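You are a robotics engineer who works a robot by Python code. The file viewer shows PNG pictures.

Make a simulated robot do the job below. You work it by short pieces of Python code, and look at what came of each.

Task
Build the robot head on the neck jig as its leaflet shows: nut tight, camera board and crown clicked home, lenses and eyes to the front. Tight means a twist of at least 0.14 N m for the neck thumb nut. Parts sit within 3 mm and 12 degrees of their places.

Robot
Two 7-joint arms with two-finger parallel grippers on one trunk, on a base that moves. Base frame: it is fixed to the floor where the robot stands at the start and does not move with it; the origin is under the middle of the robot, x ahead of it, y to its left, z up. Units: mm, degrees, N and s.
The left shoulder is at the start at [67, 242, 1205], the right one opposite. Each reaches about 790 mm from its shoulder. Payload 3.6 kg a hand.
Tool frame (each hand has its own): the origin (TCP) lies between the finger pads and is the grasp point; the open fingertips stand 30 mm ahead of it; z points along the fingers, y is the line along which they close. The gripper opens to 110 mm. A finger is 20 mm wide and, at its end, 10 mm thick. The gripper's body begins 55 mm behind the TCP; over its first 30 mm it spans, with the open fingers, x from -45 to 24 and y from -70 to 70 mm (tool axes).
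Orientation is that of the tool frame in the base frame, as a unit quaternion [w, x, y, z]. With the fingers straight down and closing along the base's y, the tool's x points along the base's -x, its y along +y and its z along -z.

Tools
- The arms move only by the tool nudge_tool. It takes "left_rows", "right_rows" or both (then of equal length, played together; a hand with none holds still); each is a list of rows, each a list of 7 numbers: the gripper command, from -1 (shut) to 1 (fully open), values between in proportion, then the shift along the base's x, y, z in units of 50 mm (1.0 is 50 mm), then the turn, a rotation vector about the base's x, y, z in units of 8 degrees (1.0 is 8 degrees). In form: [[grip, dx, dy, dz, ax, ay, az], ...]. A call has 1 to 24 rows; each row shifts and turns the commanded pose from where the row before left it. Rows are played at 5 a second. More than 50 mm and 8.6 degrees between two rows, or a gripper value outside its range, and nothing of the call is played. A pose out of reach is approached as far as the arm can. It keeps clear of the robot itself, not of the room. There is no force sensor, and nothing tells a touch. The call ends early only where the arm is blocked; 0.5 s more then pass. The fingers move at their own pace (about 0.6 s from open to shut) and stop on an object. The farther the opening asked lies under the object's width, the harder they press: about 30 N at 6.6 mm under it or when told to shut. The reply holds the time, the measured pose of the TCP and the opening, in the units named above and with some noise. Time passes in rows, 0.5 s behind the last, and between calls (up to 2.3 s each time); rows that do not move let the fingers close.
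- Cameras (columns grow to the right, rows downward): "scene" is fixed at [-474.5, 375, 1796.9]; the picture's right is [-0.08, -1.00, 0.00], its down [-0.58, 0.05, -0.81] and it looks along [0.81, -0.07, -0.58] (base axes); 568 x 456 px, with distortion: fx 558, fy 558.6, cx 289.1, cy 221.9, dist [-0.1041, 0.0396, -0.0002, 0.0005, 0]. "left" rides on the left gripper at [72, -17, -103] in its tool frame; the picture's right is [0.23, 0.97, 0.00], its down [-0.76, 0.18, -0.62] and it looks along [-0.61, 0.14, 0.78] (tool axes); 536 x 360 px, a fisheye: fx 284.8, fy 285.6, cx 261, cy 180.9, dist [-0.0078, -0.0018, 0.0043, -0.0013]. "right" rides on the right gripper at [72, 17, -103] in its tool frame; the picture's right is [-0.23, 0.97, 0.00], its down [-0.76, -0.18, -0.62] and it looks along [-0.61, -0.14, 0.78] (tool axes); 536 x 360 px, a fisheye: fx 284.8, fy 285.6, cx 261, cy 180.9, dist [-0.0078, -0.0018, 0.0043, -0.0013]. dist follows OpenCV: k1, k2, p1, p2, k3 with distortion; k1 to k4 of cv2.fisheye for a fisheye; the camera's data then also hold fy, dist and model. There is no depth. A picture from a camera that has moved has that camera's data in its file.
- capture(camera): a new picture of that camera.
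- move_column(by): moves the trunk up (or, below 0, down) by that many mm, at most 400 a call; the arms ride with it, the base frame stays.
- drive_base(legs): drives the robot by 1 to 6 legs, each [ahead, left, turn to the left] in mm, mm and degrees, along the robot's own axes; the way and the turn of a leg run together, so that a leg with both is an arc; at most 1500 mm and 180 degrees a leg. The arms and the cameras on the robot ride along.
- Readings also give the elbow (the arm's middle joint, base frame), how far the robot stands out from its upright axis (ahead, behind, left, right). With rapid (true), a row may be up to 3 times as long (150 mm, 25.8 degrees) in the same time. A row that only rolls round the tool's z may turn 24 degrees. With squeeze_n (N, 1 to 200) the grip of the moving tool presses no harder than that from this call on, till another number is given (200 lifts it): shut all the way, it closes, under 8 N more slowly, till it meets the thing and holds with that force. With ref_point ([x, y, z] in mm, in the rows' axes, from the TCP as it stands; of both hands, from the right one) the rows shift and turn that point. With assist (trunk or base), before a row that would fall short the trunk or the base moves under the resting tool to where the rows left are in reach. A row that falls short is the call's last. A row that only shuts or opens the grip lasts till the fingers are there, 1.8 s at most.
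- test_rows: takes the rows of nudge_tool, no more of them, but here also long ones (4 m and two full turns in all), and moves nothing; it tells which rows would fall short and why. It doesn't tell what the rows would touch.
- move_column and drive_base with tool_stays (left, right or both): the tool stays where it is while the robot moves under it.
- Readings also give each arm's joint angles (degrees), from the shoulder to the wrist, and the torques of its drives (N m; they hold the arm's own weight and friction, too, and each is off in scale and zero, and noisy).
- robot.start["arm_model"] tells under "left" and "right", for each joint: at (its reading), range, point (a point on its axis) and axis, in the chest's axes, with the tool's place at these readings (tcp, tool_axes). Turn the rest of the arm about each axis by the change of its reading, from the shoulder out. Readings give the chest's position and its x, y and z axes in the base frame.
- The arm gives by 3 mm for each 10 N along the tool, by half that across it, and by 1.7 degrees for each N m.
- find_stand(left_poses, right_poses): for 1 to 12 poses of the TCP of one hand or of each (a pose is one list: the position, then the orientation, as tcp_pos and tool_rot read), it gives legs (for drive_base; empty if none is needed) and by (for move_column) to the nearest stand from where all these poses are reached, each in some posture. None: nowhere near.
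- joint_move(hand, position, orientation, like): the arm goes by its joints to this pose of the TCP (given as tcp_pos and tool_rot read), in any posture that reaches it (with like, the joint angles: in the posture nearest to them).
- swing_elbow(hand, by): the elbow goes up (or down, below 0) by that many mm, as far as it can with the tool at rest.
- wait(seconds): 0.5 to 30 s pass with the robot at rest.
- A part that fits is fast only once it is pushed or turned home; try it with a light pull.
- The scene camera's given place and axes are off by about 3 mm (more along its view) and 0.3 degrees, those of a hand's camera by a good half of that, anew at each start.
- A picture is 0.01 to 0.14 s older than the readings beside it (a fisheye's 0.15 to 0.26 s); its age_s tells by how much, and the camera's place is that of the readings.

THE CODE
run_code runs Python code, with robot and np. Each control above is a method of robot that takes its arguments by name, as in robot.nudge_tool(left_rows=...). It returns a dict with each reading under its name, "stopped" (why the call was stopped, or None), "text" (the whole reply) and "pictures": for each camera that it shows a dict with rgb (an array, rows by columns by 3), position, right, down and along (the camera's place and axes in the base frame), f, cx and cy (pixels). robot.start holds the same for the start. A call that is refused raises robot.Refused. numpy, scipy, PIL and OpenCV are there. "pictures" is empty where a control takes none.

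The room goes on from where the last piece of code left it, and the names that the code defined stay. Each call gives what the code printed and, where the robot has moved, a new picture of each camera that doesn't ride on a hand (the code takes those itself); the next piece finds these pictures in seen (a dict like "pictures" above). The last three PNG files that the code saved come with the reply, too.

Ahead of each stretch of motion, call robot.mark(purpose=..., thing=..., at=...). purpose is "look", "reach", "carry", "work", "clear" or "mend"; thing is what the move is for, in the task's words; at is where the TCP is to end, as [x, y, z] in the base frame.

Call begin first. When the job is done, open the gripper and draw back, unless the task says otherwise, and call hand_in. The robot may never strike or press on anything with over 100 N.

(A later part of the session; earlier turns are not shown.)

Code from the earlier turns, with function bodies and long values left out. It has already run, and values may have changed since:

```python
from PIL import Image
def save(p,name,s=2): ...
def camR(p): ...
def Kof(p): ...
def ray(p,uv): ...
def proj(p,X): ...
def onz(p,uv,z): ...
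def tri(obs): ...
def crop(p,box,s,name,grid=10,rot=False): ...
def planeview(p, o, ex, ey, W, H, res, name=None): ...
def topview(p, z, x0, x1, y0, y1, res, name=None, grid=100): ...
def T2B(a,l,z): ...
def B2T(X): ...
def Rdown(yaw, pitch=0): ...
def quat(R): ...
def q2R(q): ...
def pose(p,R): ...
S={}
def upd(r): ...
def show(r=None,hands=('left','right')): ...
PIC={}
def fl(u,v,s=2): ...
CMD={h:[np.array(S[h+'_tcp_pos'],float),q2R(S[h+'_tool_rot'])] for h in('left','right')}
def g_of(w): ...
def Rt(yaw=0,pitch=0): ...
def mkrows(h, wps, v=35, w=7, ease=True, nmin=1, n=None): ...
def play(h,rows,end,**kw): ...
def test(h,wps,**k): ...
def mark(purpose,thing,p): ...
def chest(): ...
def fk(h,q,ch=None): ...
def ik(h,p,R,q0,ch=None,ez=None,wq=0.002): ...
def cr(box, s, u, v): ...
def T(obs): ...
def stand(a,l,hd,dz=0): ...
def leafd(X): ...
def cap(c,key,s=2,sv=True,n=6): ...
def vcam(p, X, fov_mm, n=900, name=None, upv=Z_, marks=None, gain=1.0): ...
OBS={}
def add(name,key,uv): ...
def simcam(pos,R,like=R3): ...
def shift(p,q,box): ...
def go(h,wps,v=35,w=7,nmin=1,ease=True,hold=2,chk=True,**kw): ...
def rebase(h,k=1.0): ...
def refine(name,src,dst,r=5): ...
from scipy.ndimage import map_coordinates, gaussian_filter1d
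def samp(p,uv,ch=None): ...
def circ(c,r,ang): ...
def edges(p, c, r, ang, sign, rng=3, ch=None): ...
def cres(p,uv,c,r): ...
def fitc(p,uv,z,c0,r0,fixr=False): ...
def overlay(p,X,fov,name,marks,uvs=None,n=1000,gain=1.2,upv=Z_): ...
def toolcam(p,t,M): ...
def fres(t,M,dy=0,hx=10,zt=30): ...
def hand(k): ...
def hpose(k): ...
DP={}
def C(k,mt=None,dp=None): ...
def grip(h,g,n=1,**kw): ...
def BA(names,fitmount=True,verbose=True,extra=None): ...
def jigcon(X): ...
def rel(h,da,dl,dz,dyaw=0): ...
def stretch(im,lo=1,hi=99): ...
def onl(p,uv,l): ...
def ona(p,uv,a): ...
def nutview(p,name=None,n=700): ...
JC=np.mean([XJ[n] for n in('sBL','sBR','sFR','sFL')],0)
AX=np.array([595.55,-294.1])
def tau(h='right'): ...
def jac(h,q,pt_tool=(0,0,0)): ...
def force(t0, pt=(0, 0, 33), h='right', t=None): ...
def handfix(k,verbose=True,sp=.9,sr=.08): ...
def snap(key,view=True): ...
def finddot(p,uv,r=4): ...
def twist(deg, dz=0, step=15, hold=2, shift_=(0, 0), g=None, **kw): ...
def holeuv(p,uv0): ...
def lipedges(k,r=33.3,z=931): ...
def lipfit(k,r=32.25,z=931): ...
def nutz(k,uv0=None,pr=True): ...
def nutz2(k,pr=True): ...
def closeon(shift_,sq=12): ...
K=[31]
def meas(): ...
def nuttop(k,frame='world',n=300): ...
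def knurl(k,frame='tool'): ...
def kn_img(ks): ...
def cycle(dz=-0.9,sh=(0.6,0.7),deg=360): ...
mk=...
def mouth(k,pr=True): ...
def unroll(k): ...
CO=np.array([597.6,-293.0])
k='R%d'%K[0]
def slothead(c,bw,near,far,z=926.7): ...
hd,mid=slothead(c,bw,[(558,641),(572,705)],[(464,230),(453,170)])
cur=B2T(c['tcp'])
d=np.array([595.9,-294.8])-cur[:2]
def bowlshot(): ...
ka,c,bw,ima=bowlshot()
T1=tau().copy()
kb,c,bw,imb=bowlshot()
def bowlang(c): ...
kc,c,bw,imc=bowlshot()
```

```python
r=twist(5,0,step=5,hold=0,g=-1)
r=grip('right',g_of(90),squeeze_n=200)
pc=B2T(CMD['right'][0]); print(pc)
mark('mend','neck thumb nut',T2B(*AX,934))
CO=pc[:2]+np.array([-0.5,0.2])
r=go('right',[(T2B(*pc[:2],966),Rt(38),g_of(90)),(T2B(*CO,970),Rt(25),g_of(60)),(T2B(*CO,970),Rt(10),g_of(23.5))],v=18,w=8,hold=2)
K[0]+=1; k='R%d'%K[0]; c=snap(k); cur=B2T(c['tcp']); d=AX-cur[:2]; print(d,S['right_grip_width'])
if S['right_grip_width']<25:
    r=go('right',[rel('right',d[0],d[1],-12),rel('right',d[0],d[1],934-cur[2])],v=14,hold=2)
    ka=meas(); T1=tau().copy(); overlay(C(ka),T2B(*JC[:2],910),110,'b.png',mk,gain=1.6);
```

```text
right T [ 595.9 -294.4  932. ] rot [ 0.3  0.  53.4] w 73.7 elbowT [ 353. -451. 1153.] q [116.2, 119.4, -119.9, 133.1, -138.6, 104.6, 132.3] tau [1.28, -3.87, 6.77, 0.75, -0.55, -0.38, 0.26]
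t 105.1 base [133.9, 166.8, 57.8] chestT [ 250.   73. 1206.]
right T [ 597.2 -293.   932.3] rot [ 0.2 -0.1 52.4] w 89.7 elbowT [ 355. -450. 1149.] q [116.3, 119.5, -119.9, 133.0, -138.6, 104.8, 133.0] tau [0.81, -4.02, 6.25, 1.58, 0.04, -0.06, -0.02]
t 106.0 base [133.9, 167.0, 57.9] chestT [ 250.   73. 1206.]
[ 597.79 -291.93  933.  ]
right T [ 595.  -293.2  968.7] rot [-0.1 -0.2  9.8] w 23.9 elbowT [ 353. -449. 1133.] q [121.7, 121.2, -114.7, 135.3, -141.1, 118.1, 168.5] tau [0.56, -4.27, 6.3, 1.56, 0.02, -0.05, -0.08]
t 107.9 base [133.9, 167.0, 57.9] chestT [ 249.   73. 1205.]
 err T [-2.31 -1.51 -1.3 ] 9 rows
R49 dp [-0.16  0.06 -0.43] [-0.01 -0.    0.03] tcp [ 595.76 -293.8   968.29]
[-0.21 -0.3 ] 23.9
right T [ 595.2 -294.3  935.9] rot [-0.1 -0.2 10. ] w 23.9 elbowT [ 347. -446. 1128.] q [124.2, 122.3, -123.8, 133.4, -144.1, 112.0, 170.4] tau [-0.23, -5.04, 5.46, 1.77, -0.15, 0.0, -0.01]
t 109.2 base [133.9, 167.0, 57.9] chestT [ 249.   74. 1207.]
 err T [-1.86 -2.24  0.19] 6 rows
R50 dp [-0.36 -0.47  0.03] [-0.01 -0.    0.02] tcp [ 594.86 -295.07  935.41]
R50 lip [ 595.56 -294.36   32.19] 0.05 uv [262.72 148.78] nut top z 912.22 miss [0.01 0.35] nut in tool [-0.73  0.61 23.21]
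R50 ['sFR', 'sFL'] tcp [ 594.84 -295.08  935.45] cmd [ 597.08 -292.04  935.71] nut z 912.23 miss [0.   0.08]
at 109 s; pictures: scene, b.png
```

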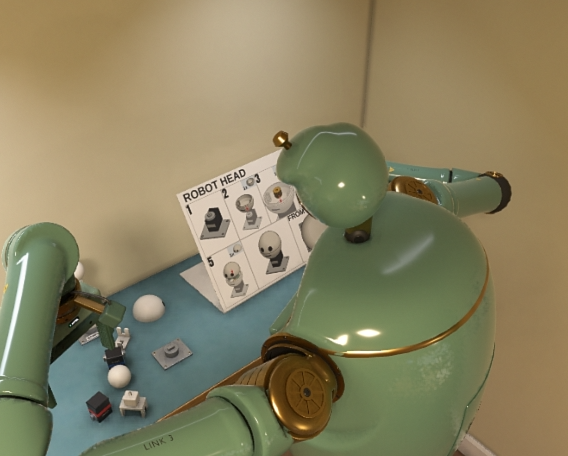

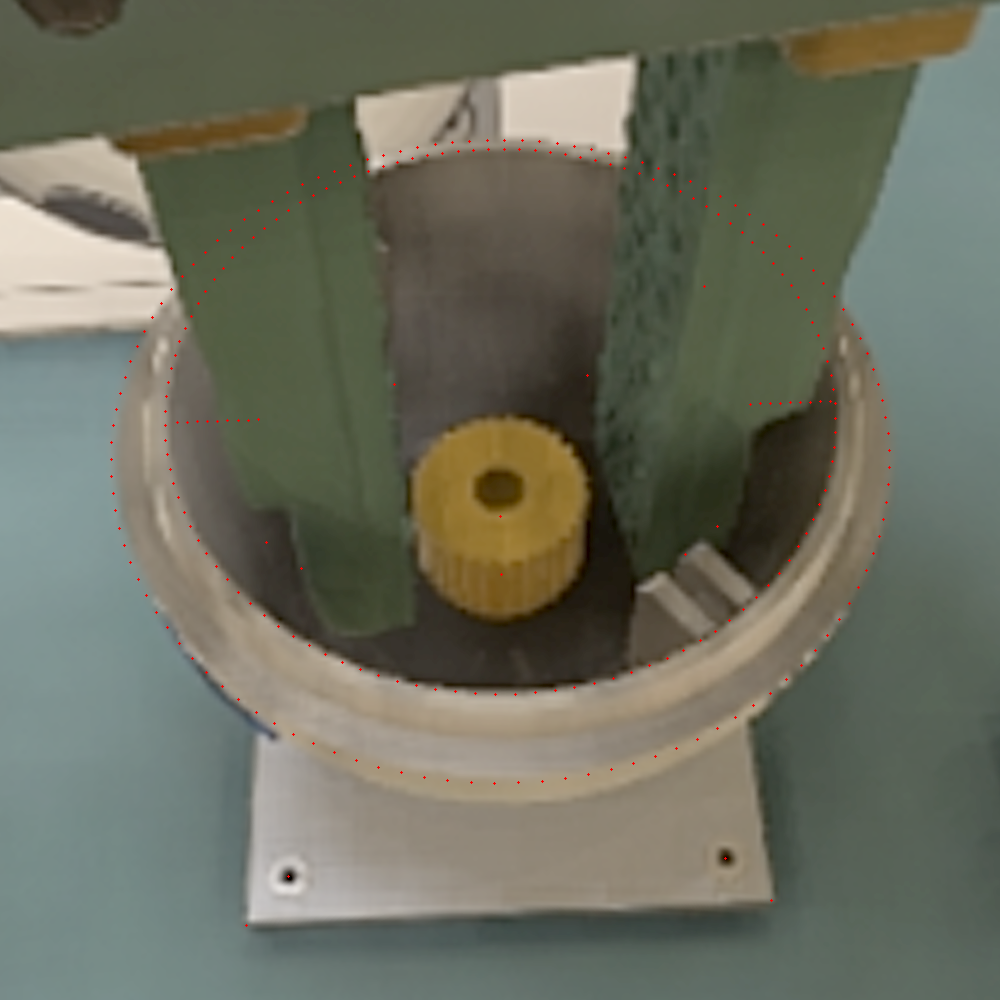

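```python
def kphase(k,z=912.3,Ns=(30,),full=False):
    p=PIC[k]; c=C(k); uv=holeuv(p,proj(c,T2B(*AX,z))[0]); X=B2T(onz(c,uv,z))[0]; o=B2T(c['position']); a0=np.degrees(np.arctan2(X[1]-o[1],X[0]-o[0]))
    th=a0+np.arange(-48,48,.25); rs=np.arange(8.7,10.3,.1); P=np.array([circ(X,r_,th) for r_ in rs]); v=samp(p,proj(c,P.reshape(-1,3)).reshape(len(rs),-1,2),[1,.5,-1]).mean(0)
    pr=(v/gaussian_filter1d(v,40,mode='nearest')-1)*np.hanning(len(v))
    F=np.array([(pr*np.exp(-1j*N*np.radians(th))).sum()/len(pr)*4 for N in Ns])
    if full: return F
    return round(abs(F[0]),3),round((-np.degrees(np.angle(F[0]))/Ns[0])%(360/Ns[0]),1)
Ns=np.arange(20,50)
for k in ('R41','R45','R46','R47','R48','R50'):
    F=kphase(k,Ns=Ns,full=True); print(k,Ns[abs(F).argmax()],[kphase(k,Ns=(N,)) for N in (28,30,32)])
for k in ('R36','R37','R38','R39','R42','R43','R44'): print(k,[kphase(k,Ns=(N,)) for N in (28,30,32)])
```

```text
R41 30 [(np.float64(0.044), np.float64(2.4)), (np.float64(0.058), np.float64(1.6)), (np.float64(0.05), np.float64(0.8))]
R45 31 [(np.float64(0.018), np.float64(0.0)), (np.float64(0.025), np.float64(2.1)), (np.float64(0.024), np.float64(3.6))]
R46 30 [(np.float64(0.054), np.float64(12.2)), (np.float64(0.068), np.float64(1.2)), (np.float64(0.06), np.float64(2.7))]
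R47 30 [(np.float64(0.052), np.float64(11.5)), (np.float64(0.058), np.float64(1.2)), (np.float64(0.042), np.float64(3.2))]
R48 30 [(np.float64(0.074), np.float64(12.6)), (np.float64(0.086), np.float64(2.4)), (np.float64(0.072), np.float64(4.7))]
R50 29 [(np.float64(0.05), np.float64(2.7)), (np.float64(0.051), np.float64(2.2)), (np.float64(0.037), np.float64(1.8))]
R36 [(np.float64(0.033), np.float64(2.3)), (np.float64(0.046), np.float64(1.4)), (np.float64(0.039), np.float64(0.5))]
R37 [(np.float64(0.039), np.float64(4.4)), (np.float64(0.049), np.float64(3.4)), (np.float64(0.044), np.float64(2.5))]
R38 [(np.float64(0.052), np.float64(4.2)), (np.float64(0.05), np.float64(3.0)), (np.float64(0.038), np.float64(1.7))]
R39 [(np.float64(0.04), np.float64(5.0)), (np.float64(0.045), np.float64(4.4)), (np.float64(0.036), np.float64(3.5))]
R42 [(np.float64(0.05), np.float64(2.0)), (np.float64(0.058), np.float64(5.0)), (np.float64(0.048), np.float64(7.8))]
R43 [(np.float64(0.037), np.float64(11.3)), (np.float64(0.055), np.float64(0.3)), (np.float64(0.055), np.float64(2.2))]
R44 [(np.float64(0.058), np.float64(12.6)), (np.float64(0.063), np.float64(1.1)), (np.float64(0.051), np.float64(2.4))]
at 109 s; pictures: none, as the robot has not moved
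```

```python
closeon((0.7,1.0,-1.5),sq=30)
def step(deg,dz=0,hold=1,**kw):
    r=twist(deg,dz,step=8,hold=hold,**kw); K[0]+=1; k='R%d'%K[0]; snap(k); print('   >>> j7',tau()[6],'w',S['right_grip_width'],'phase',kphase(k),'bowl',np.round(bowlang(C(k)),1)); return k
for i in range(3): k=step(-4)
overlay(C(k),T2B(*JC[:2],910),110,'b.png',mk,gain=1.6);
```

```text
right T [ 595.1 -294.1  934.9] rot [-0.2 -0.2  9.8] w 17.7 elbowT [ 349. -446. 1126.] q [124.3, 122.0, -124.1, 133.4, -144.1, 112.0, 170.8] tau [0.29, -5.34, 5.4, 1.38, -0.12, -0.37, -0.12]
t 109.7 base [133.9, 166.9, 57.8] chestT [ 249.   73. 1207.]
right T [ 595.5 -294.   934.8] rot [-0.  -0.1 13.2] w 17.9 elbowT [ 351. -447. 1126.] q [123.3, 121.7, -123.6, 133.4, -143.4, 111.2, 168.1] tau [-0.35, -5.38, 5.54, 1.9, 0.18, -0.35, -0.3]
t 110.3 base [133.9, 167.0, 57.9] chestT [ 249.   74. 1207.]
R51 dp [-0.11  0.67 -0.4 ] [ 0.06  0.04 -0.23] tcp [ 595.2  -293.09  934.14]
   >>> j7 -0.3 w 17.9 phase (np.float64(0.09), np.float64(3.2)) bowl [-6.5 29.5]
right T [ 595.7 -293.9  934.7] rot [-0.1 -0.1 17.7] w 18.0 elbowT [ 350. -448. 1130.] q [122.3, 121.2, -123.1, 133.4, -142.6, 110.1, 164.5] tau [-0.32, -5.19, 5.79, 1.85, 0.06, -0.25, -0.23]
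t 110.8 base [133.9, 167.0, 57.9] chestT [ 249.   73. 1207.]
R52 dp [-0.36  1.04  0.61] [ 0.07  0.06 -0.28] tcp [ 595.52 -292.98  934.96]
   >>> j7 -0.23 w 18.0 phase (np.float64(0.059), np.float64(4.1)) bowl [-2.6 30.6]
right T [ 597.4 -293.4  934.1] rot [-0.1  0.  21.6] w 18.0 elbowT [ 350. -450. 1132.] q [122.9, 121.3, -123.6, 133.3, -143.0, 110.5, 160.3] tau [-0.5, -5.13, 5.64, 1.81, 0.23, -0.2, -0.15]
t 111.2 base [133.9, 167.0, 57.9] chestT [ 249.   73. 1208.]
R53 dp [-1.21  0.88 -0.01] [ 0.08  0.07 -0.34] tcp [ 595.53 -292.83  934.54]
   >>> j7 -0.15 w 18.0 phase (np.float64(0.081), np.float64(4.9)) bowl [ 1.5 42. ]
at 111 s; pictures: scene, b.png
```

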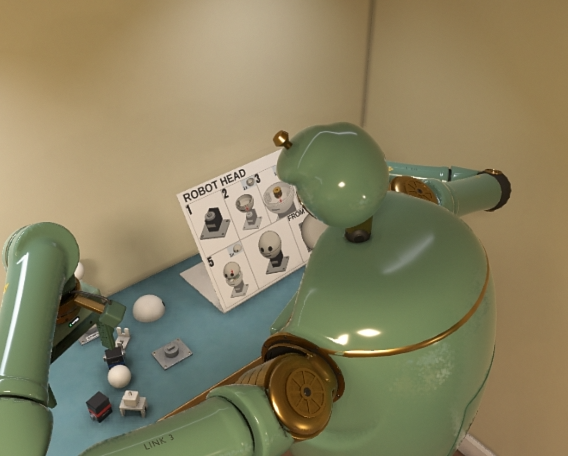

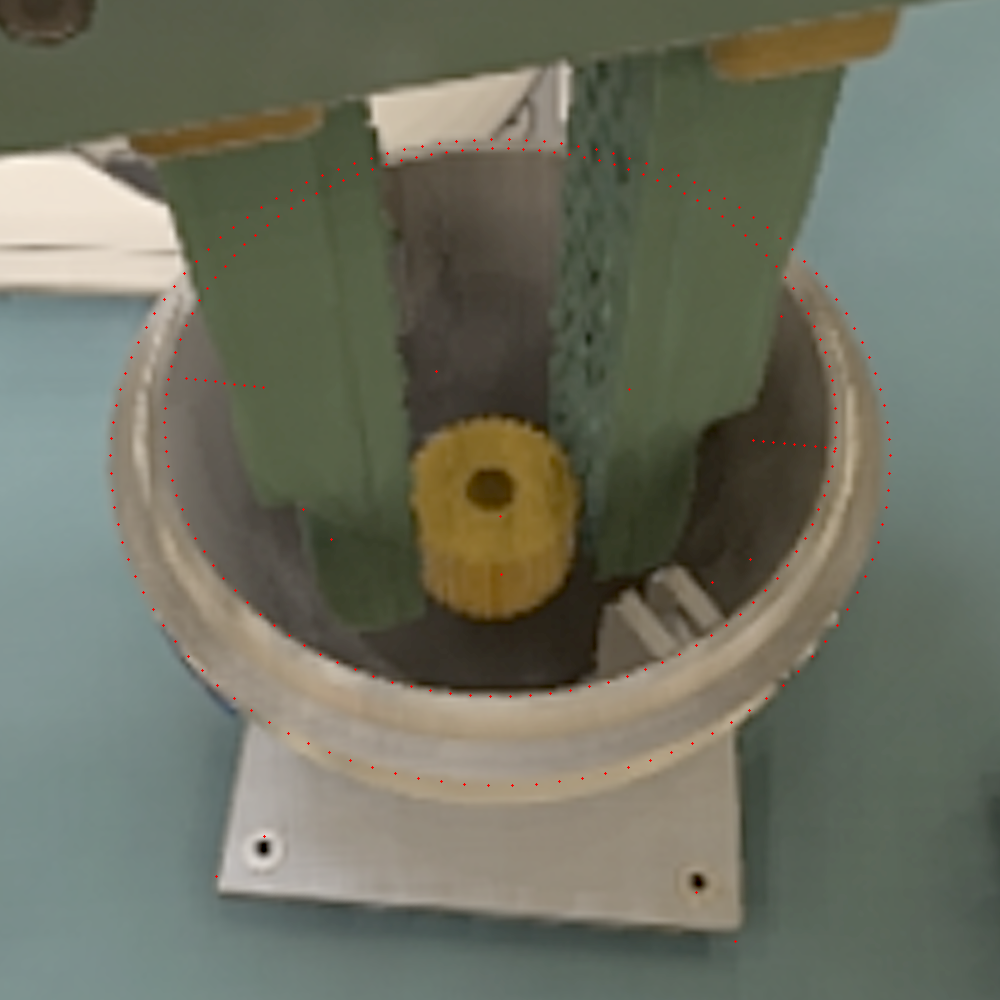

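```python
def shot(wait=0):
    if wait: upd(robot.wait(seconds=wait))
    K[0]+=1; k='R%d'%K[0]; snap(k); print('   >>> t',S['t'],'tau',tau()[4:],'w',S['right_grip_width'],'phase',kphase(k),'uv',holeuv(PIC[k],proj(C(k),T2B(*AX,912.3))[0])); return k
k=shot(0.5); overlay(C(k),T2B(*JC[:2],910),110,'b.png',mk,gain=1.6);
```

```text
R54 dp [-0.95 -0.27  0.46] [-0.    0.01 -0.02] tcp [ 595.84 -293.55  934.69]
   >>> t 111.7 tau [ 0.09 -0.15 -0.18] w 18.0 phase (np.float64(0.064), np.float64(3.1)) uv [259.96 148.1 ]
at 112 s; pictures: scene, b.png
```

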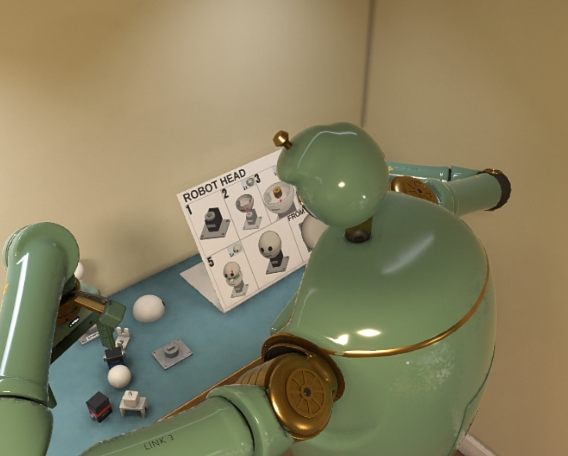

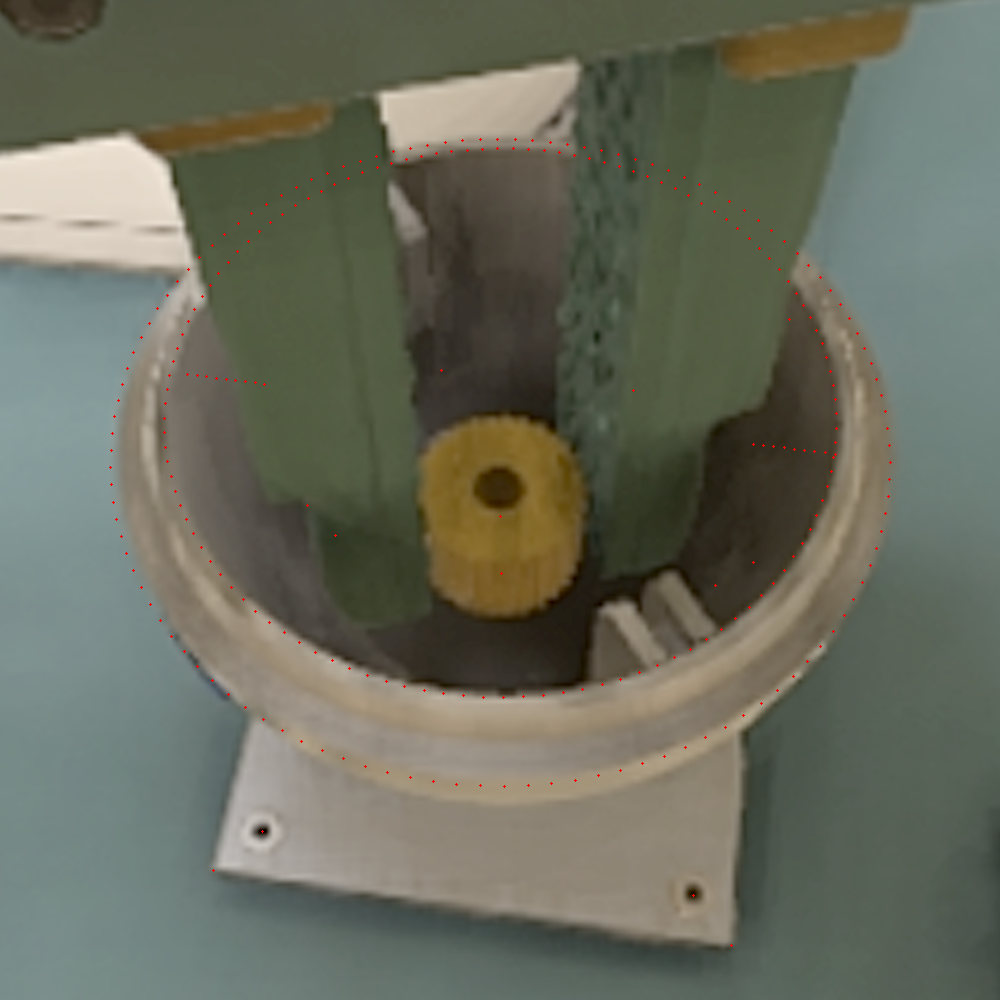

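```python
r=twist(-12.5,0,step=5,hold=3); k=shot()
r=twist(-3,0,step=3,hold=3); k=shot()
r=twist(-3,0,step=3,hold=3); k=shot()
overlay(C(k),T2B(*JC[:2],910),110,'b.png',mk,gain=1.6);
```

```text
right T [ 597.6 -292.9  933.8] rot [ 0.1 -0.1 34.7] w 17.3 elbowT [ 351. -451. 1140.] q [119.5, 120.2, -121.8, 133.3, -140.7, 107.3, 149.5] tau [-0.79, -4.3, 5.16, 1.41, -0.26, 0.14, -0.02]
t 113.0 base [133.9, 167.0, 57.9] chestT [ 249.   74. 1208.]
R55 dp [-1.27 -0.09  0.66] [-0.    0.02 -0.01] tcp [ 595.96 -293.39  934.28]
   >>> t 113.0 tau [-0.26  0.14 -0.02] w 17.3 phase (np.float64(0.069), np.float64(2.8)) uv [259.84 147.61]
right T [ 596.9 -292.8  934.1] rot [ 0.  -0.3 37.6] w 17.2 elbowT [ 351. -452. 1142.] q [118.8, 120.0, -121.4, 133.4, -140.3, 106.6, 147.1] tau [-0.65, -3.16, 5.38, 1.31, -0.15, -0.05, -0.19]
t 113.9 base [133.9, 167.0, 57.9] chestT [ 249.   74. 1208.]
R56 dp [-0.23 -0.69 -0.56] [-0.    0.   -0.04] tcp [ 596.1  -293.16  933.85]
   >>> t 113.9 tau [-0.15 -0.05 -0.19] w 17.2 phase (np.float64(0.066), np.float64(2.8)) uv [259.79 147.61]
right T [ 596.6 -292.9  934. ] rot [-0.1 -0.3 40.4] w 17.2 elbowT [ 354. -450. 1144.] q [118.0, 120.0, -121.0, 133.4, -139.8, 105.9, 144.8] tau [-0.68, -3.63, 5.39, 1.33, -0.16, 0.05, -0.14]
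t 114.8 base [133.9, 167.0, 57.9] chestT [ 249.   74. 1208.]
R57 dp [-0.72 -0.13  0.36] [-0.    0.01 -0.02] tcp [ 595.66 -293.26  934.13]
   >>> t 114.8 tau [-0.16  0.05 -0.14] w 17.2 phase (np.float64(0.07), np.float64(2.4)) uv [260.01 148.34]
at 115 s; pictures: scene, b.png
```

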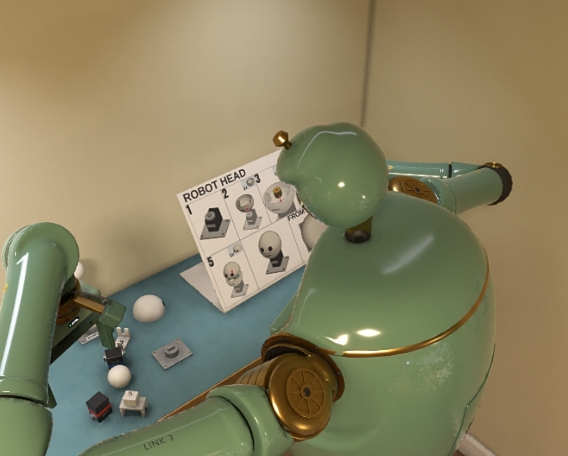

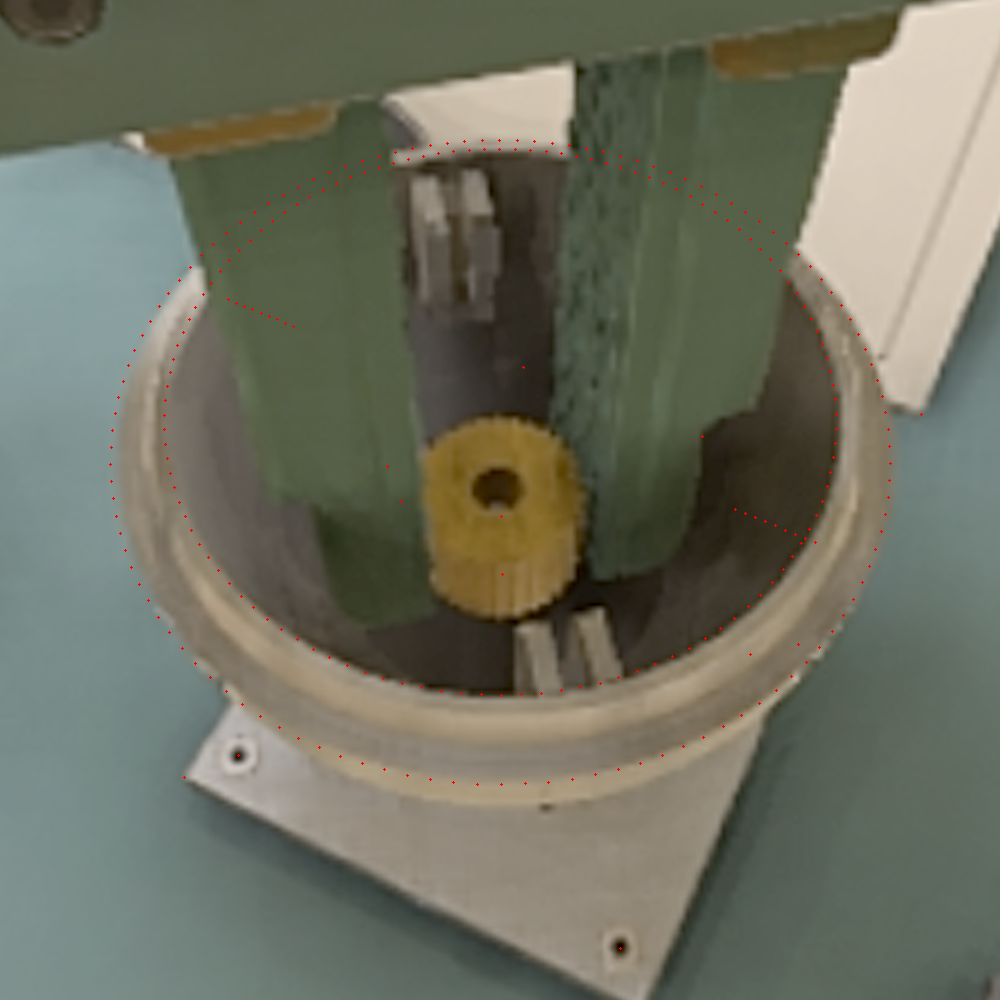

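```python
def postang(k):
    c=C(k); o=B2T(c['position']); out=[]
    im=[]
    for a0 in (37,217):
        e1=np.array([np.cos(np.radians(a0)),np.sin(np.radians(a0))]); e2=np.array([-e1[1],e1[0]])
        E1=T2B(*e1,0); E2=T2B(*e2,0); X=B2T(onz(c,holeuv(PIC[k],proj(c,T2B(*AX,912.3))[0]),912.3))[0]
        P=T2B(X[0],X[1],926.7)+np.arange(25.2,28,.2)[:,None,None]*E1+np.arange(-10,10.01,.05)[None,:,None]*E2
        v=samp(c,proj(c,P.reshape(-1,3)).reshape(P.shape[:2]+(2,))).mean(0); t=np.arange(-6,6.01,.05); ker=((abs(t)>1.55)&(abs(t)<3.95))*1.; ker-=ker.mean()
        s=np.convolve(v/v.mean(),ker,'same'); s[:120]=s[-120:]=-1e9; out.append(-10+.05*s.argmax())
    return round(37+np.degrees((out[0]+out[1])/2/26.5),2),round((out[0]-out[1])/2,2)
for k in ('R43','R44','R45','R46','R47','R48','R55','R56','R57'): print(k,postang(k),kphase(k),[n for n in OBS if k in OBS[n]],np.round(DP[k][3:],2))
```

```text
R43 (np.float64(34.68), np.float64(-0.68)) (np.float64(0.055), np.float64(0.3)) ['sFR', 'sFL'] [-0.03 -0.02  0.17]
R44 (np.float64(35.27), np.float64(-0.8)) (np.float64(0.063), np.float64(1.1)) ['sFR', 'sFL'] [-0.02 -0.01  0.08]
R45 (np.float64(36.51), np.float64(-0.78)) (np.float64(0.025), np.float64(2.1)) ['sFR', 'sFL'] [-0.    0.02 -0.02]
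R46 (np.float64(36.41), np.float64(-1.02)) (np.float64(0.068), np.float64(1.2)) ['sFR', 'sFL'] [ 0.01  0.01 -0.03]
R47 (np.float64(36.46), np.float64(-0.8)) (np.float64(0.058), np.float64(1.2)) ['sFR'] [-0.01 -0.    0.  ]
R48 (np.float64(37.65), np.float64(-0.6)) (np.float64(0.086), np.float64(2.4)) ['sBR', 'sFR'] [-0.   -0.    0.02]
R55 (np.float64(38.46), np.float64(-1.18)) (np.float64(0.069), np.float64(2.8)) ['sFR', 'sFL'] [-0.    0.02 -0.01]
R56 (np.float64(38.51), np.float64(-1.05)) (np.float64(0.066), np.float64(2.8)) ['sFR', 'sFL'] [-0.    0.   -0.04]
R57 (np.float64(38.78), np.float64(-1.08)) (np.float64(0.07), np.float64(2.4)) ['sFR', 'sFL'] [-0.    0.01 -0.02]
at 115 s; pictures: none, as the robot has not moved
```

```python
mark('mend','chin shell',T2B(*AX,932))
r=grip('right',g_of(23),squeeze_n=200)
cur=B2T(C(k)['tcp']); CO=B2T(CMD['right'][0])[:2]+(np.array([596.0,-294.8])-cur[:2]); print(CO)
pc=B2T(CMD['right'][0])
r=go('right',[(T2B(*pc[:2],952),Rt(43),g_of(23)),(T2B(*CO,968),Rt(50),g_of(23))],v=16,hold=0)
r=go('right',[(T2B(*CO,970),Rt(53.5),g_of(92))],nmin=1,hold=1)
if S['right_grip_width']>88:
    r=go('right',[(T2B(*CO,933),Rt(53.5),g_of(86))],v=18,hold=0)
    r=grip('right',-1,squeeze_n=30); T1=tau().copy()
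    r=twist(-6,0,step=3,hold=3); k=shot(); print(postang(k))
    overlay(C(k),T2B(*JC[:2],910),110,'b.png',mk,gain=1.6);
```

```text
right T [ 596.3 -293.2  933.7] rot [-0.1 -0.3 40.4] w 23.0 elbowT [ 354. -450. 1144.] q [118.0, 119.9, -120.8, 133.4, -139.7, 105.9, 144.6] tau [0.32, -3.75, 4.82, 2.09, 0.41, -0.1, -0.08]
t 115.6 base [133.9, 166.9, 57.8] chestT [ 249.   73. 1208.]
[ 598.12 -292.58]
right T [ 598.1 -295.5  968.2] rot [-0.  -0.1 49.9] w 23.4 elbowT [ 356. -450. 1156.] q [117.3, 119.4, -114.7, 134.1, -138.5, 111.9, 132.2] tau [0.32, -4.51, 6.3, 1.37, 0.02, -0.05, -0.02]
t 116.9 base [133.9, 167.0, 57.9] chestT [ 249.   73. 1214.]
 err T [-0.06 -2.89  0.2 ] 4 rows
right T [ 597.9 -295.8  969.4] rot [-0.1 -0.1 53.4] w 92.2 elbowT [ 354. -451. 1156.] q [116.2, 119.2, -113.6, 134.1, -137.7, 111.5, 128.9] tau [0.68, -3.27, 6.43, 1.39, -0.03, 0.06, -0.01]
t 117.7 base [133.9, 167.0, 57.9] chestT [ 249.   73. 1214.]
 err T [-0.21 -3.27 -0.6 ] 2 rows
right T [ 596.2 -295.8  933.5] rot [-0.1  0.  53.4] w 86.1 elbowT [ 354. -448. 1146.] q [117.2, 119.5, -121.1, 132.7, -139.4, 104.9, 131.9] tau [0.97, -4.57, 6.43, 1.76, 0.1, -0.06, -0.08]
t 119.2 base [133.9, 167.0, 57.9] chestT [ 251.   71. 1208.]
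 err T [-1.93 -3.26  0.5 ] 4 rows
right T [ 595. -294.  932.] rot [ 0.3  0.2 53.4] w 73.4 elbowT [ 354. -448. 1146.] q [117.1, 119.5, -121.2, 132.7, -139.3, 105.0, 132.0] tau [1.55, -4.25, 8.16, 0.85, -1.05, -0.64, -0.04]
t 120.0 base [133.8, 167.0, 57.9] chestT [ 250.   72. 1208.]
right T [ 595.1 -294.1  932. ] rot [ 0.2  0.3 57.5] w 73.4 elbowT [ 355. -452. 1151.] q [115.8, 119.1, -120.4, 132.7, -138.5, 104.0, 128.5] tau [0.39, -4.92, 7.76, 1.61, -0.73, -0.73, -1.03]
t 121.1 base [133.9, 167.0, 57.9] chestT [ 250.   72. 1208.]
R58 dp [ 0.36 -0.85 -0.47] [-0.01 -0.   -0.02] tcp [ 595.41 -295.31  931.22]
   >>> t 121.1 tau [-0.73 -0.73 -1.03] w 73.4 phase (np.float64(0.067), np.float64(6.9)) uv [262.31 153.4 ]
(np.float64(42.57), np.float64(-0.83))
at 121 s; pictures: scene, b.png
```

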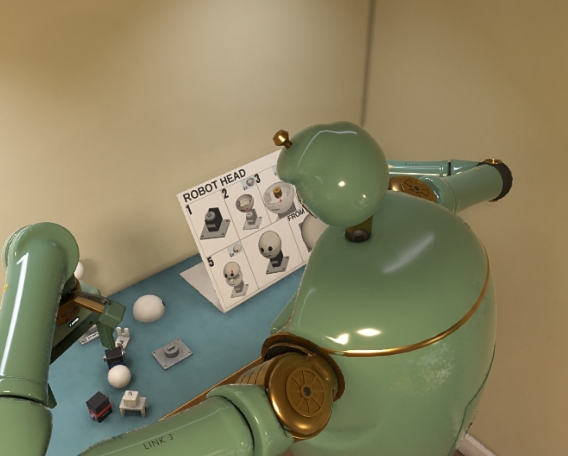

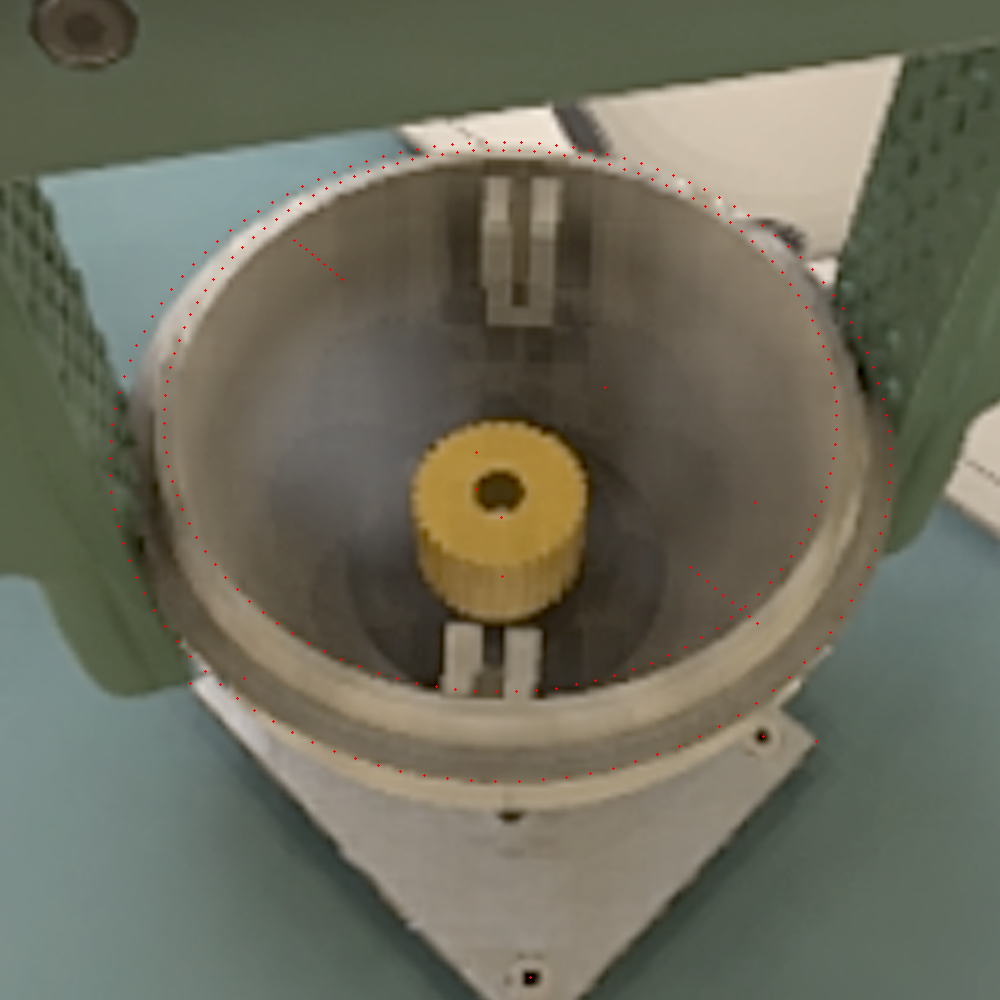

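```python
def postang(k,a=37):
    c=C(k); out=[]
    for a0 in (a,a+180):
        e1=np.array([np.cos(np.radians(a0)),np.sin(np.radians(a0))]); e2=np.array([-e1[1],e1[0]])
        E1=T2B(*e1,0); E2=T2B(*e2,0); X=B2T(onz(c,holeuv(PIC[k],proj(c,T2B(*AX,912.3))[0]),912.3))[0]
        P=T2B(X[0],X[1],926.7)+np.arange(25.2,28,.2)[:,None,None]*E1+np.arange(-10,10.01,.05)[None,:,None]*E2
        v=samp(c,proj(c,P.reshape(-1,3)).reshape(P.shape[:2]+(2,))).mean(0); t=np.arange(-6,6.01,.05); ker=((abs(t)>1.55)&(abs(t)<3.95))*1.; ker-=ker.mean()
        s=np.convolve(v/v.mean(),ker,'same'); s[:120]=s[-120:]=-1e9; out.append(-10+.05*s.argmax())
    return round(a+np.degrees((out[0]+out[1])/2/26.5),2),round((out[0]-out[1])/2,2)
r=twist(-20,0,step=5,hold=3,shift_=(-0.5,0.5)); k=shot(); print(postang(k,62))
overlay(C(k),T2B(*JC[:2],910),110,'b.png',mk,gain=1.6);
```

```text
right T [ 595.  -293.7  932. ] rot [ 0.2  0.1 78.4] w 73.3 elbowT [ 358. -454. 1164.] q [110.0, 118.1, -115.7, 133.4, -135.3, 100.7, 109.9] tau [0.89, -3.44, 7.68, 1.81, -0.41, -0.59, -0.63]
t 122.6 base [133.9, 166.9, 57.9] chestT [ 250.   73. 1204.]
R59 dp [ 0.5  -0.93 -0.23] [-0.01 -0.   -0.03] tcp [ 595.65 -295.16  931.4 ]
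   >>> t 122.6 tau [-0.41 -0.59 -0.63] w 73.3 phase (np.float64(0.099), np.float64(3.0)) uv [261.71 153.27]
(np.float64(63.35), np.float64(-0.52))
at 123 s; pictures: scene, b.png
```

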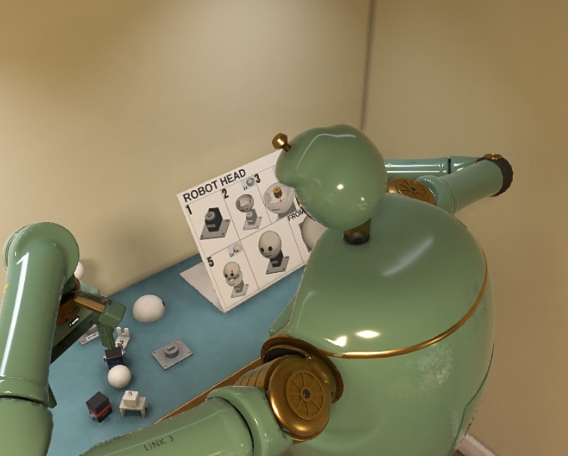

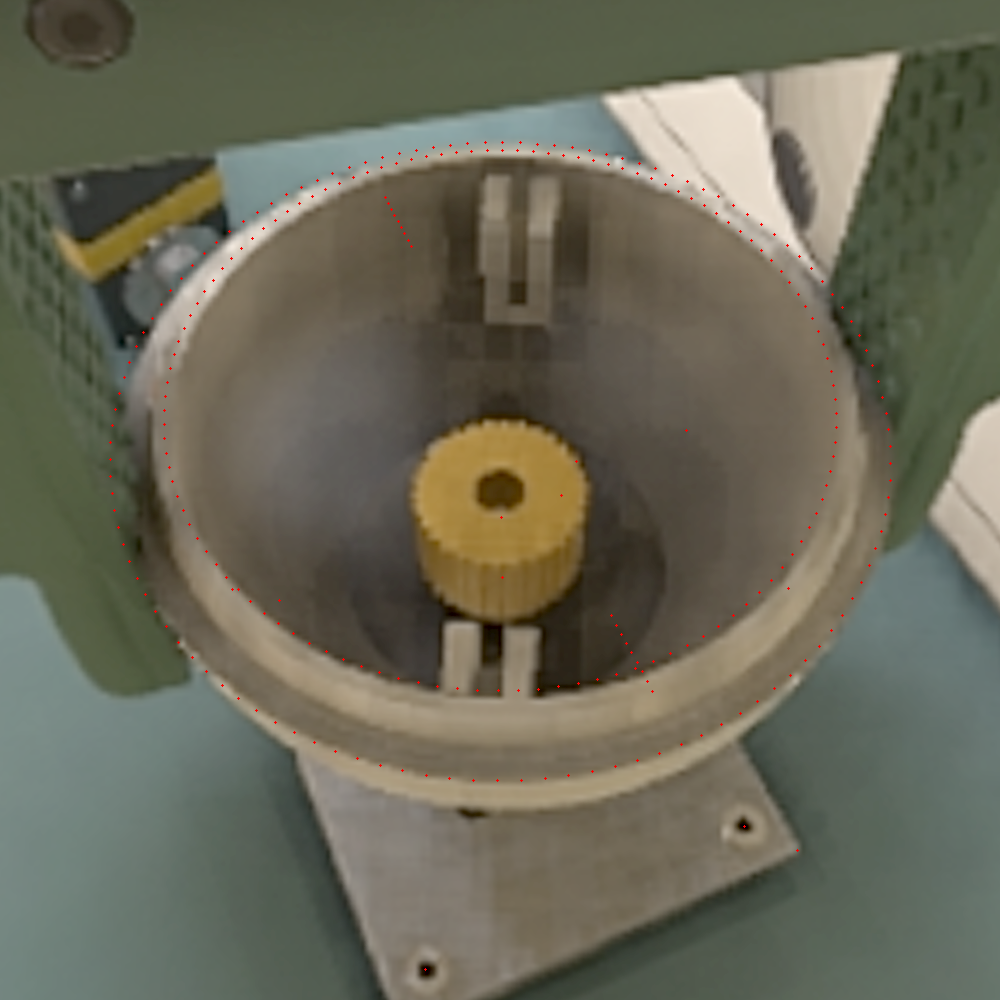

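```python
r=twist(-25.8,0,step=5.5,hold=3,shift_=(-0.5,0.3)); k=shot(); print(postang(k,90))
overlay(C(k),T2B(*JC[:2],910),110,'b.png',mk,gain=1.6);
```

```text
right T [ 594.9 -293.3  932. ] rot [  0.1   0.3 104.7] w 73.3 elbowT [ 362. -457. 1175.] q [104.2, 117.1, -111.7, 133.7, -132.7, 97.0, 86.1] tau [-0.35, -1.14, 6.48, 1.32, -0.44, -0.08, -0.6]
t 124.3 base [133.9, 167.0, 57.9] chestT [ 251.   74. 1202.]
R60 dp [ 0.1  -0.92 -0.32] [-0.   -0.01  0.03] tcp [ 595.55 -294.9   931.84]
   >>> t 124.3 tau [-0.44 -0.08 -0.6 ] w 73.3 phase (np.float64(0.07), np.float64(5.0)) uv [261.26 153.05]
(np.float64(89.62), np.float64(-0.28))
at 124 s; pictures: scene, b.png
```

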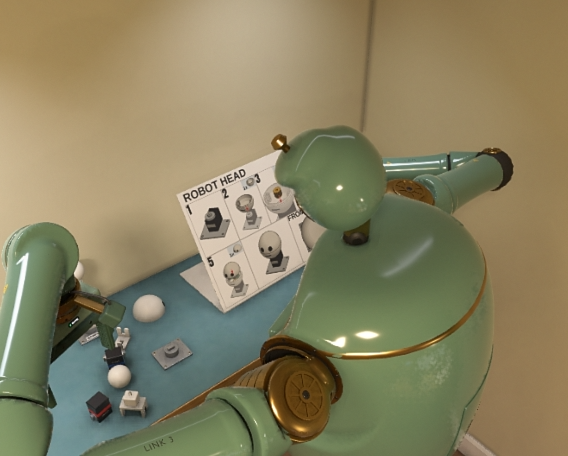

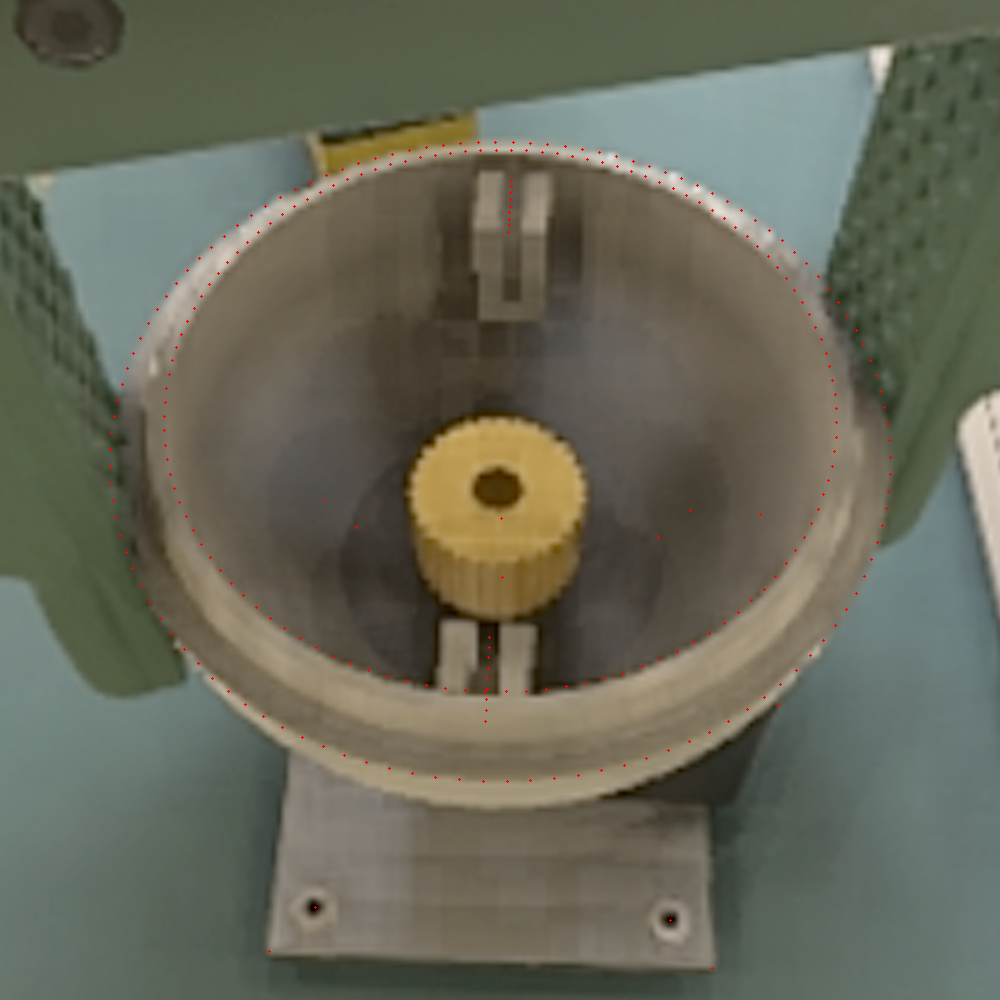

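```python
r=grip('right',g_of(90),squeeze_n=200); k=shot(); print(postang(k,90))
cur=B2T(C(k)['tcp']); pc=B2T(CMD['right'][0]); CO=pc[:2]+(AX-cur[:2]); print(CO)
mark('work','neck thumb nut',T2B(*AX,934))
r=go('right',[(T2B(*CO,966),Rt(108),g_of(90)),(T2B(*CO,970),Rt(116),g_of(60)),(T2B(*CO,970),Rt(124),g_of(24))],v=18,w=8,hold=3)
K[0]+=1; k='R%d'%K[0]; c=snap(k); cur=B2T(c['tcp']); d=AX-cur[:2]; print(d,S['right_grip_width'])
if S['right_grip_width']<25.5:
    r=go('right',[rel('right',d[0],d[1],-12),rel('right',d[0],d[1],934-cur[2])],v=14,hold=3)
    k=shot(); overlay(C(k),T2B(*JC[:2],910),110,'b.png',mk,gain=1.6);
```

```text
right T [ 594.8 -294.1  932.4] rot [  0.1   0.3 105.3] w 90.2 elbowT [ 360. -454. 1176.] q [104.0, 117.1, -111.4, 133.7, -132.6, 97.1, 85.4] tau [0.21, -1.51, 6.47, 1.09, 0.09, 0.07, -0.09]
t 125.0 base [133.9, 166.9, 57.8] chestT [ 251.   74. 1202.]
R61 dp [ 0.2  -1.37 -0.83] [-0.01 -0.01  0.  ] tcp [ 595.28 -296.26  931.7 ]
   >>> t 125.0 tau [ 0.09  0.07 -0.09] w 90.2 phase (np.float64(0.083), np.float64(5.3)) uv [260.14 155.52]
(np.float64(90.0), np.float64(-0.3))
[ 597.39 -289.62]
right T [ 595.7 -292.2  969.9] rot [  0.    0.1 123.9] w 23.9 elbowT [ 365. -455. 1194.] q [98.7, 117.3, -99.8, 135.5, -128.1, 101.5, 65.3] tau [1.14, 0.0, 6.3, 1.15, -0.02, -0.03, 0.01]
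t 126.7 base [133.9, 167.0, 57.9] chestT [ 251.   74. 1202.]
 err T [-1.65 -2.57 -0.1 ] 8 rows
R62 dp [ 1.12 -0.45 -0.48] [ 0.01 -0.02 -0.01] tcp [ 596.44 -293.15  968.49]
[-0.89 -0.95] 23.9
right T [ 595.9 -292.9  935.2] rot [ -0.1   0.  123.8] w 23.8 elbowT [ 365. -458. 1183.] q [100.1, 116.4, -108.5, 134.0, -130.8, 94.7, 68.8] tau [0.64, 0.14, 5.78, 1.65, 0.07, -0.12, -0.08]
t 128.2 base [133.9, 167.0, 57.8] chestT [ 251.   76. 1202.]
 err T [-0.56 -2.37 -0.31] 7 rows
R63 dp [-0.32 -0.29  0.16] [-0.   -0.    0.01] tcp [ 595.84 -293.61  935.43]
   >>> t 128.2 tau [ 0.07 -0.12 -0.08] w 23.8 phase (np.float64(0.068), np.float64(5.5)) uv [261.93 147.42]
at 128 s; pictures: scene, b.png
```

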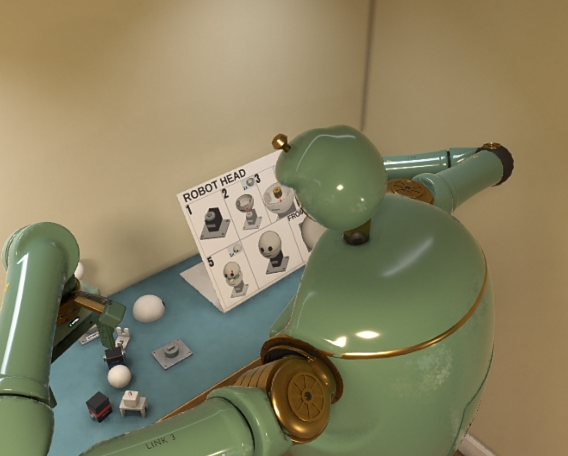

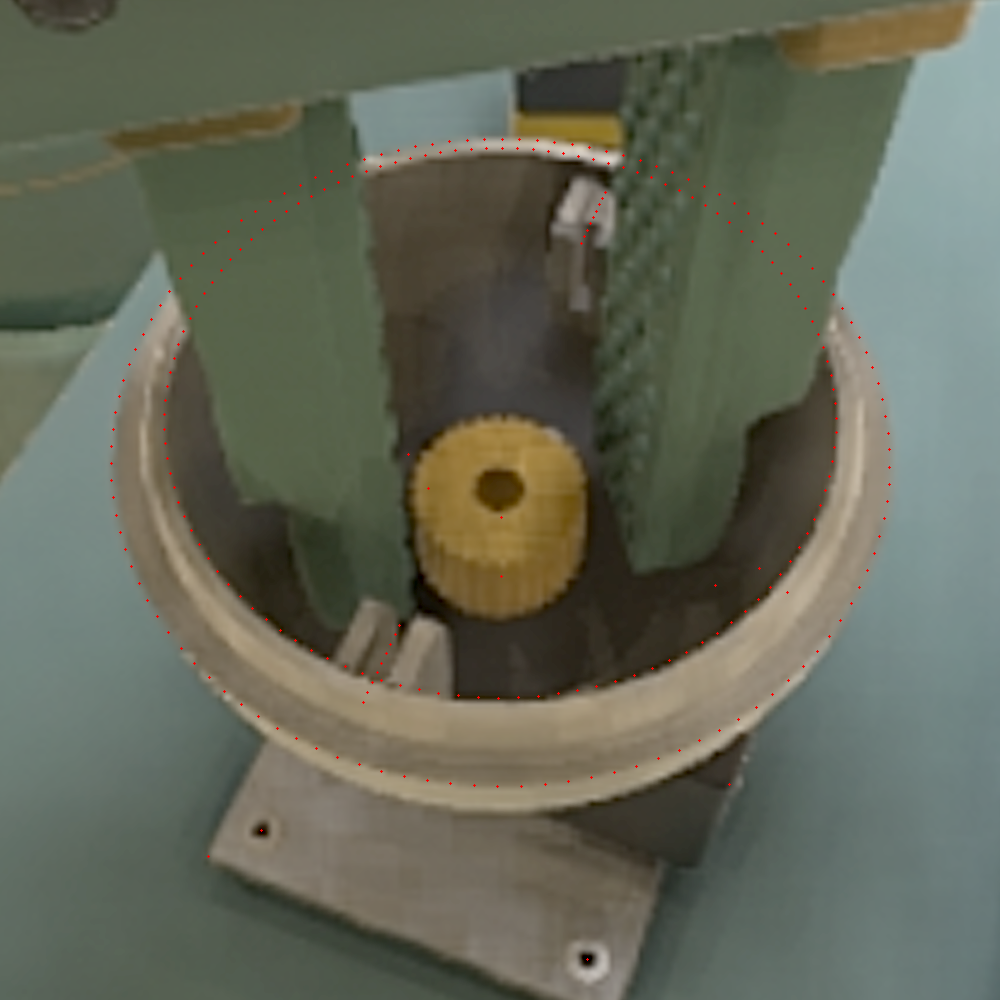

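```python
closeon((-0.3,-0.5,-1.5),sq=30); grip('right',-1,n=1)
r=twist(5,0,step=2.5,hold=3); k=shot(); print(postang(k,90))
```

```text
right T [ 595.2 -293.   935. ] rot [ -0.1   0.  123.8] w 17.3 elbowT [ 365. -458. 1183.] q [100.0, 116.5, -108.6, 134.0, -130.7, 94.5, 68.7] tau [-0.45, -0.81, 5.0, 1.13, 0.04, -0.12, -0.08]
t 128.7 base [133.9, 167.0, 57.8] chestT [ 251.   76. 1202.]
right T [ 595.2 -293.   935. ] rot [ -0.1   0.  123.8] w 17.3 elbowT [ 365. -458. 1183.] q [100.0, 116.5, -108.6, 134.0, -130.8, 94.6, 68.7] tau [-0.11, -0.17, 5.01, 0.94, -0.02, -0.26, -0.02]
t 129.0 base [133.9, 167.0, 57.8] chestT [ 251.   76. 1202.]
right T [ 595.1 -292.9  934.9] rot [ -0.1   0.  119.5] w 17.3 elbowT [ 364. -455. 1186.] q [100.4, 116.7, -108.8, 134.2, -131.1, 94.8, 72.9] tau [0.02, 0.77, 4.94, 0.95, -0.22, 0.11, 0.11]
t 130.1 base [133.9, 167.0, 57.9] chestT [ 251.   76. 1202.]
R64 dp [-0.   -0.59 -0.51] [-0.   -0.01  0.01] tcp [ 595.01 -293.9   934.4 ]
   >>> t 130.1 tau [-0.22  0.11  0.11] w 17.3 phase (np.float64(0.076), np.float64(3.5)) uv [259.49 148.08]
(np.float64(89.41), np.float64(0.12))
at 130 s; pictures: scene
```

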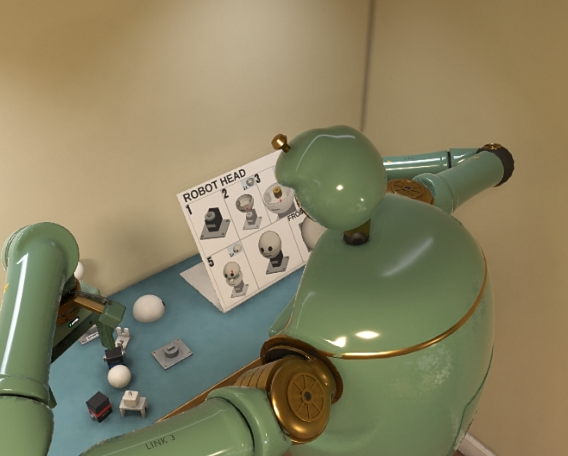

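```python
r=twist(5,0,step=2.5,hold=3); k=shot(); print(postang(k,90))
```

```text
right T [ 595.2 -292.9  934.9] rot [ -0.   -0.1 114.7] w 17.3 elbowT [ 361. -454. 1180.] q [102.2, 117.1, -109.8, 134.2, -131.7, 96.1, 77.0] tau [0.15, 0.51, 5.58, 0.5, -0.47, 0.04, 0.13]
t 131.2 base [133.9, 167.0, 57.9] chestT [ 250.   75. 1203.]
R65 dp [ 0.02 -0.83  0.23] [-0.01 -0.01  0.01] tcp [ 595.03 -294.06  934.79]
   >>> t 131.2 tau [-0.47  0.04  0.13] w 17.3 phase (np.float64(0.066), np.float64(9.1)) uv [260.12 148.32]
(np.float64(89.62), np.float64(-0.22))
at 131 s; pictures: scene
```

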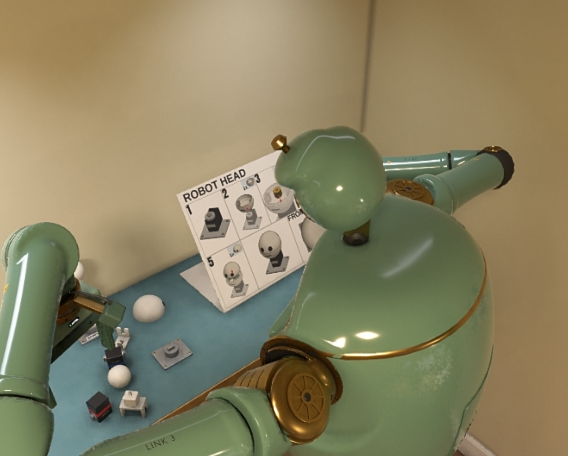

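```python
r=twist(15,0,step=5,hold=3); k=shot(); print(postang(k,90))
```

```text
right T [ 595.5 -293.   934.9] rot [-0.  -0.1 99.4] w 17.4 elbowT [ 357. -456. 1174.] q [103.9, 117.4, -110.8, 134.1, -132.3, 97.1, 91.4] tau [0.05, -0.12, 5.49, 0.83, -0.53, 0.01, 0.17]
t 132.5 base [133.9, 167.0, 57.9] chestT [ 250.   75. 1203.]
R66 dp [ 0.02 -0.19 -0.69] [ 0.   -0.    0.03] tcp [ 595.13 -293.95  933.94]
   >>> t 132.5 tau [-0.53  0.01  0.17] w 17.4 phase (np.float64(0.092), np.float64(8.2)) uv [260.17 148.41]
(np.float64(89.35), np.float64(-0.45))
at 133 s; pictures: scene
```

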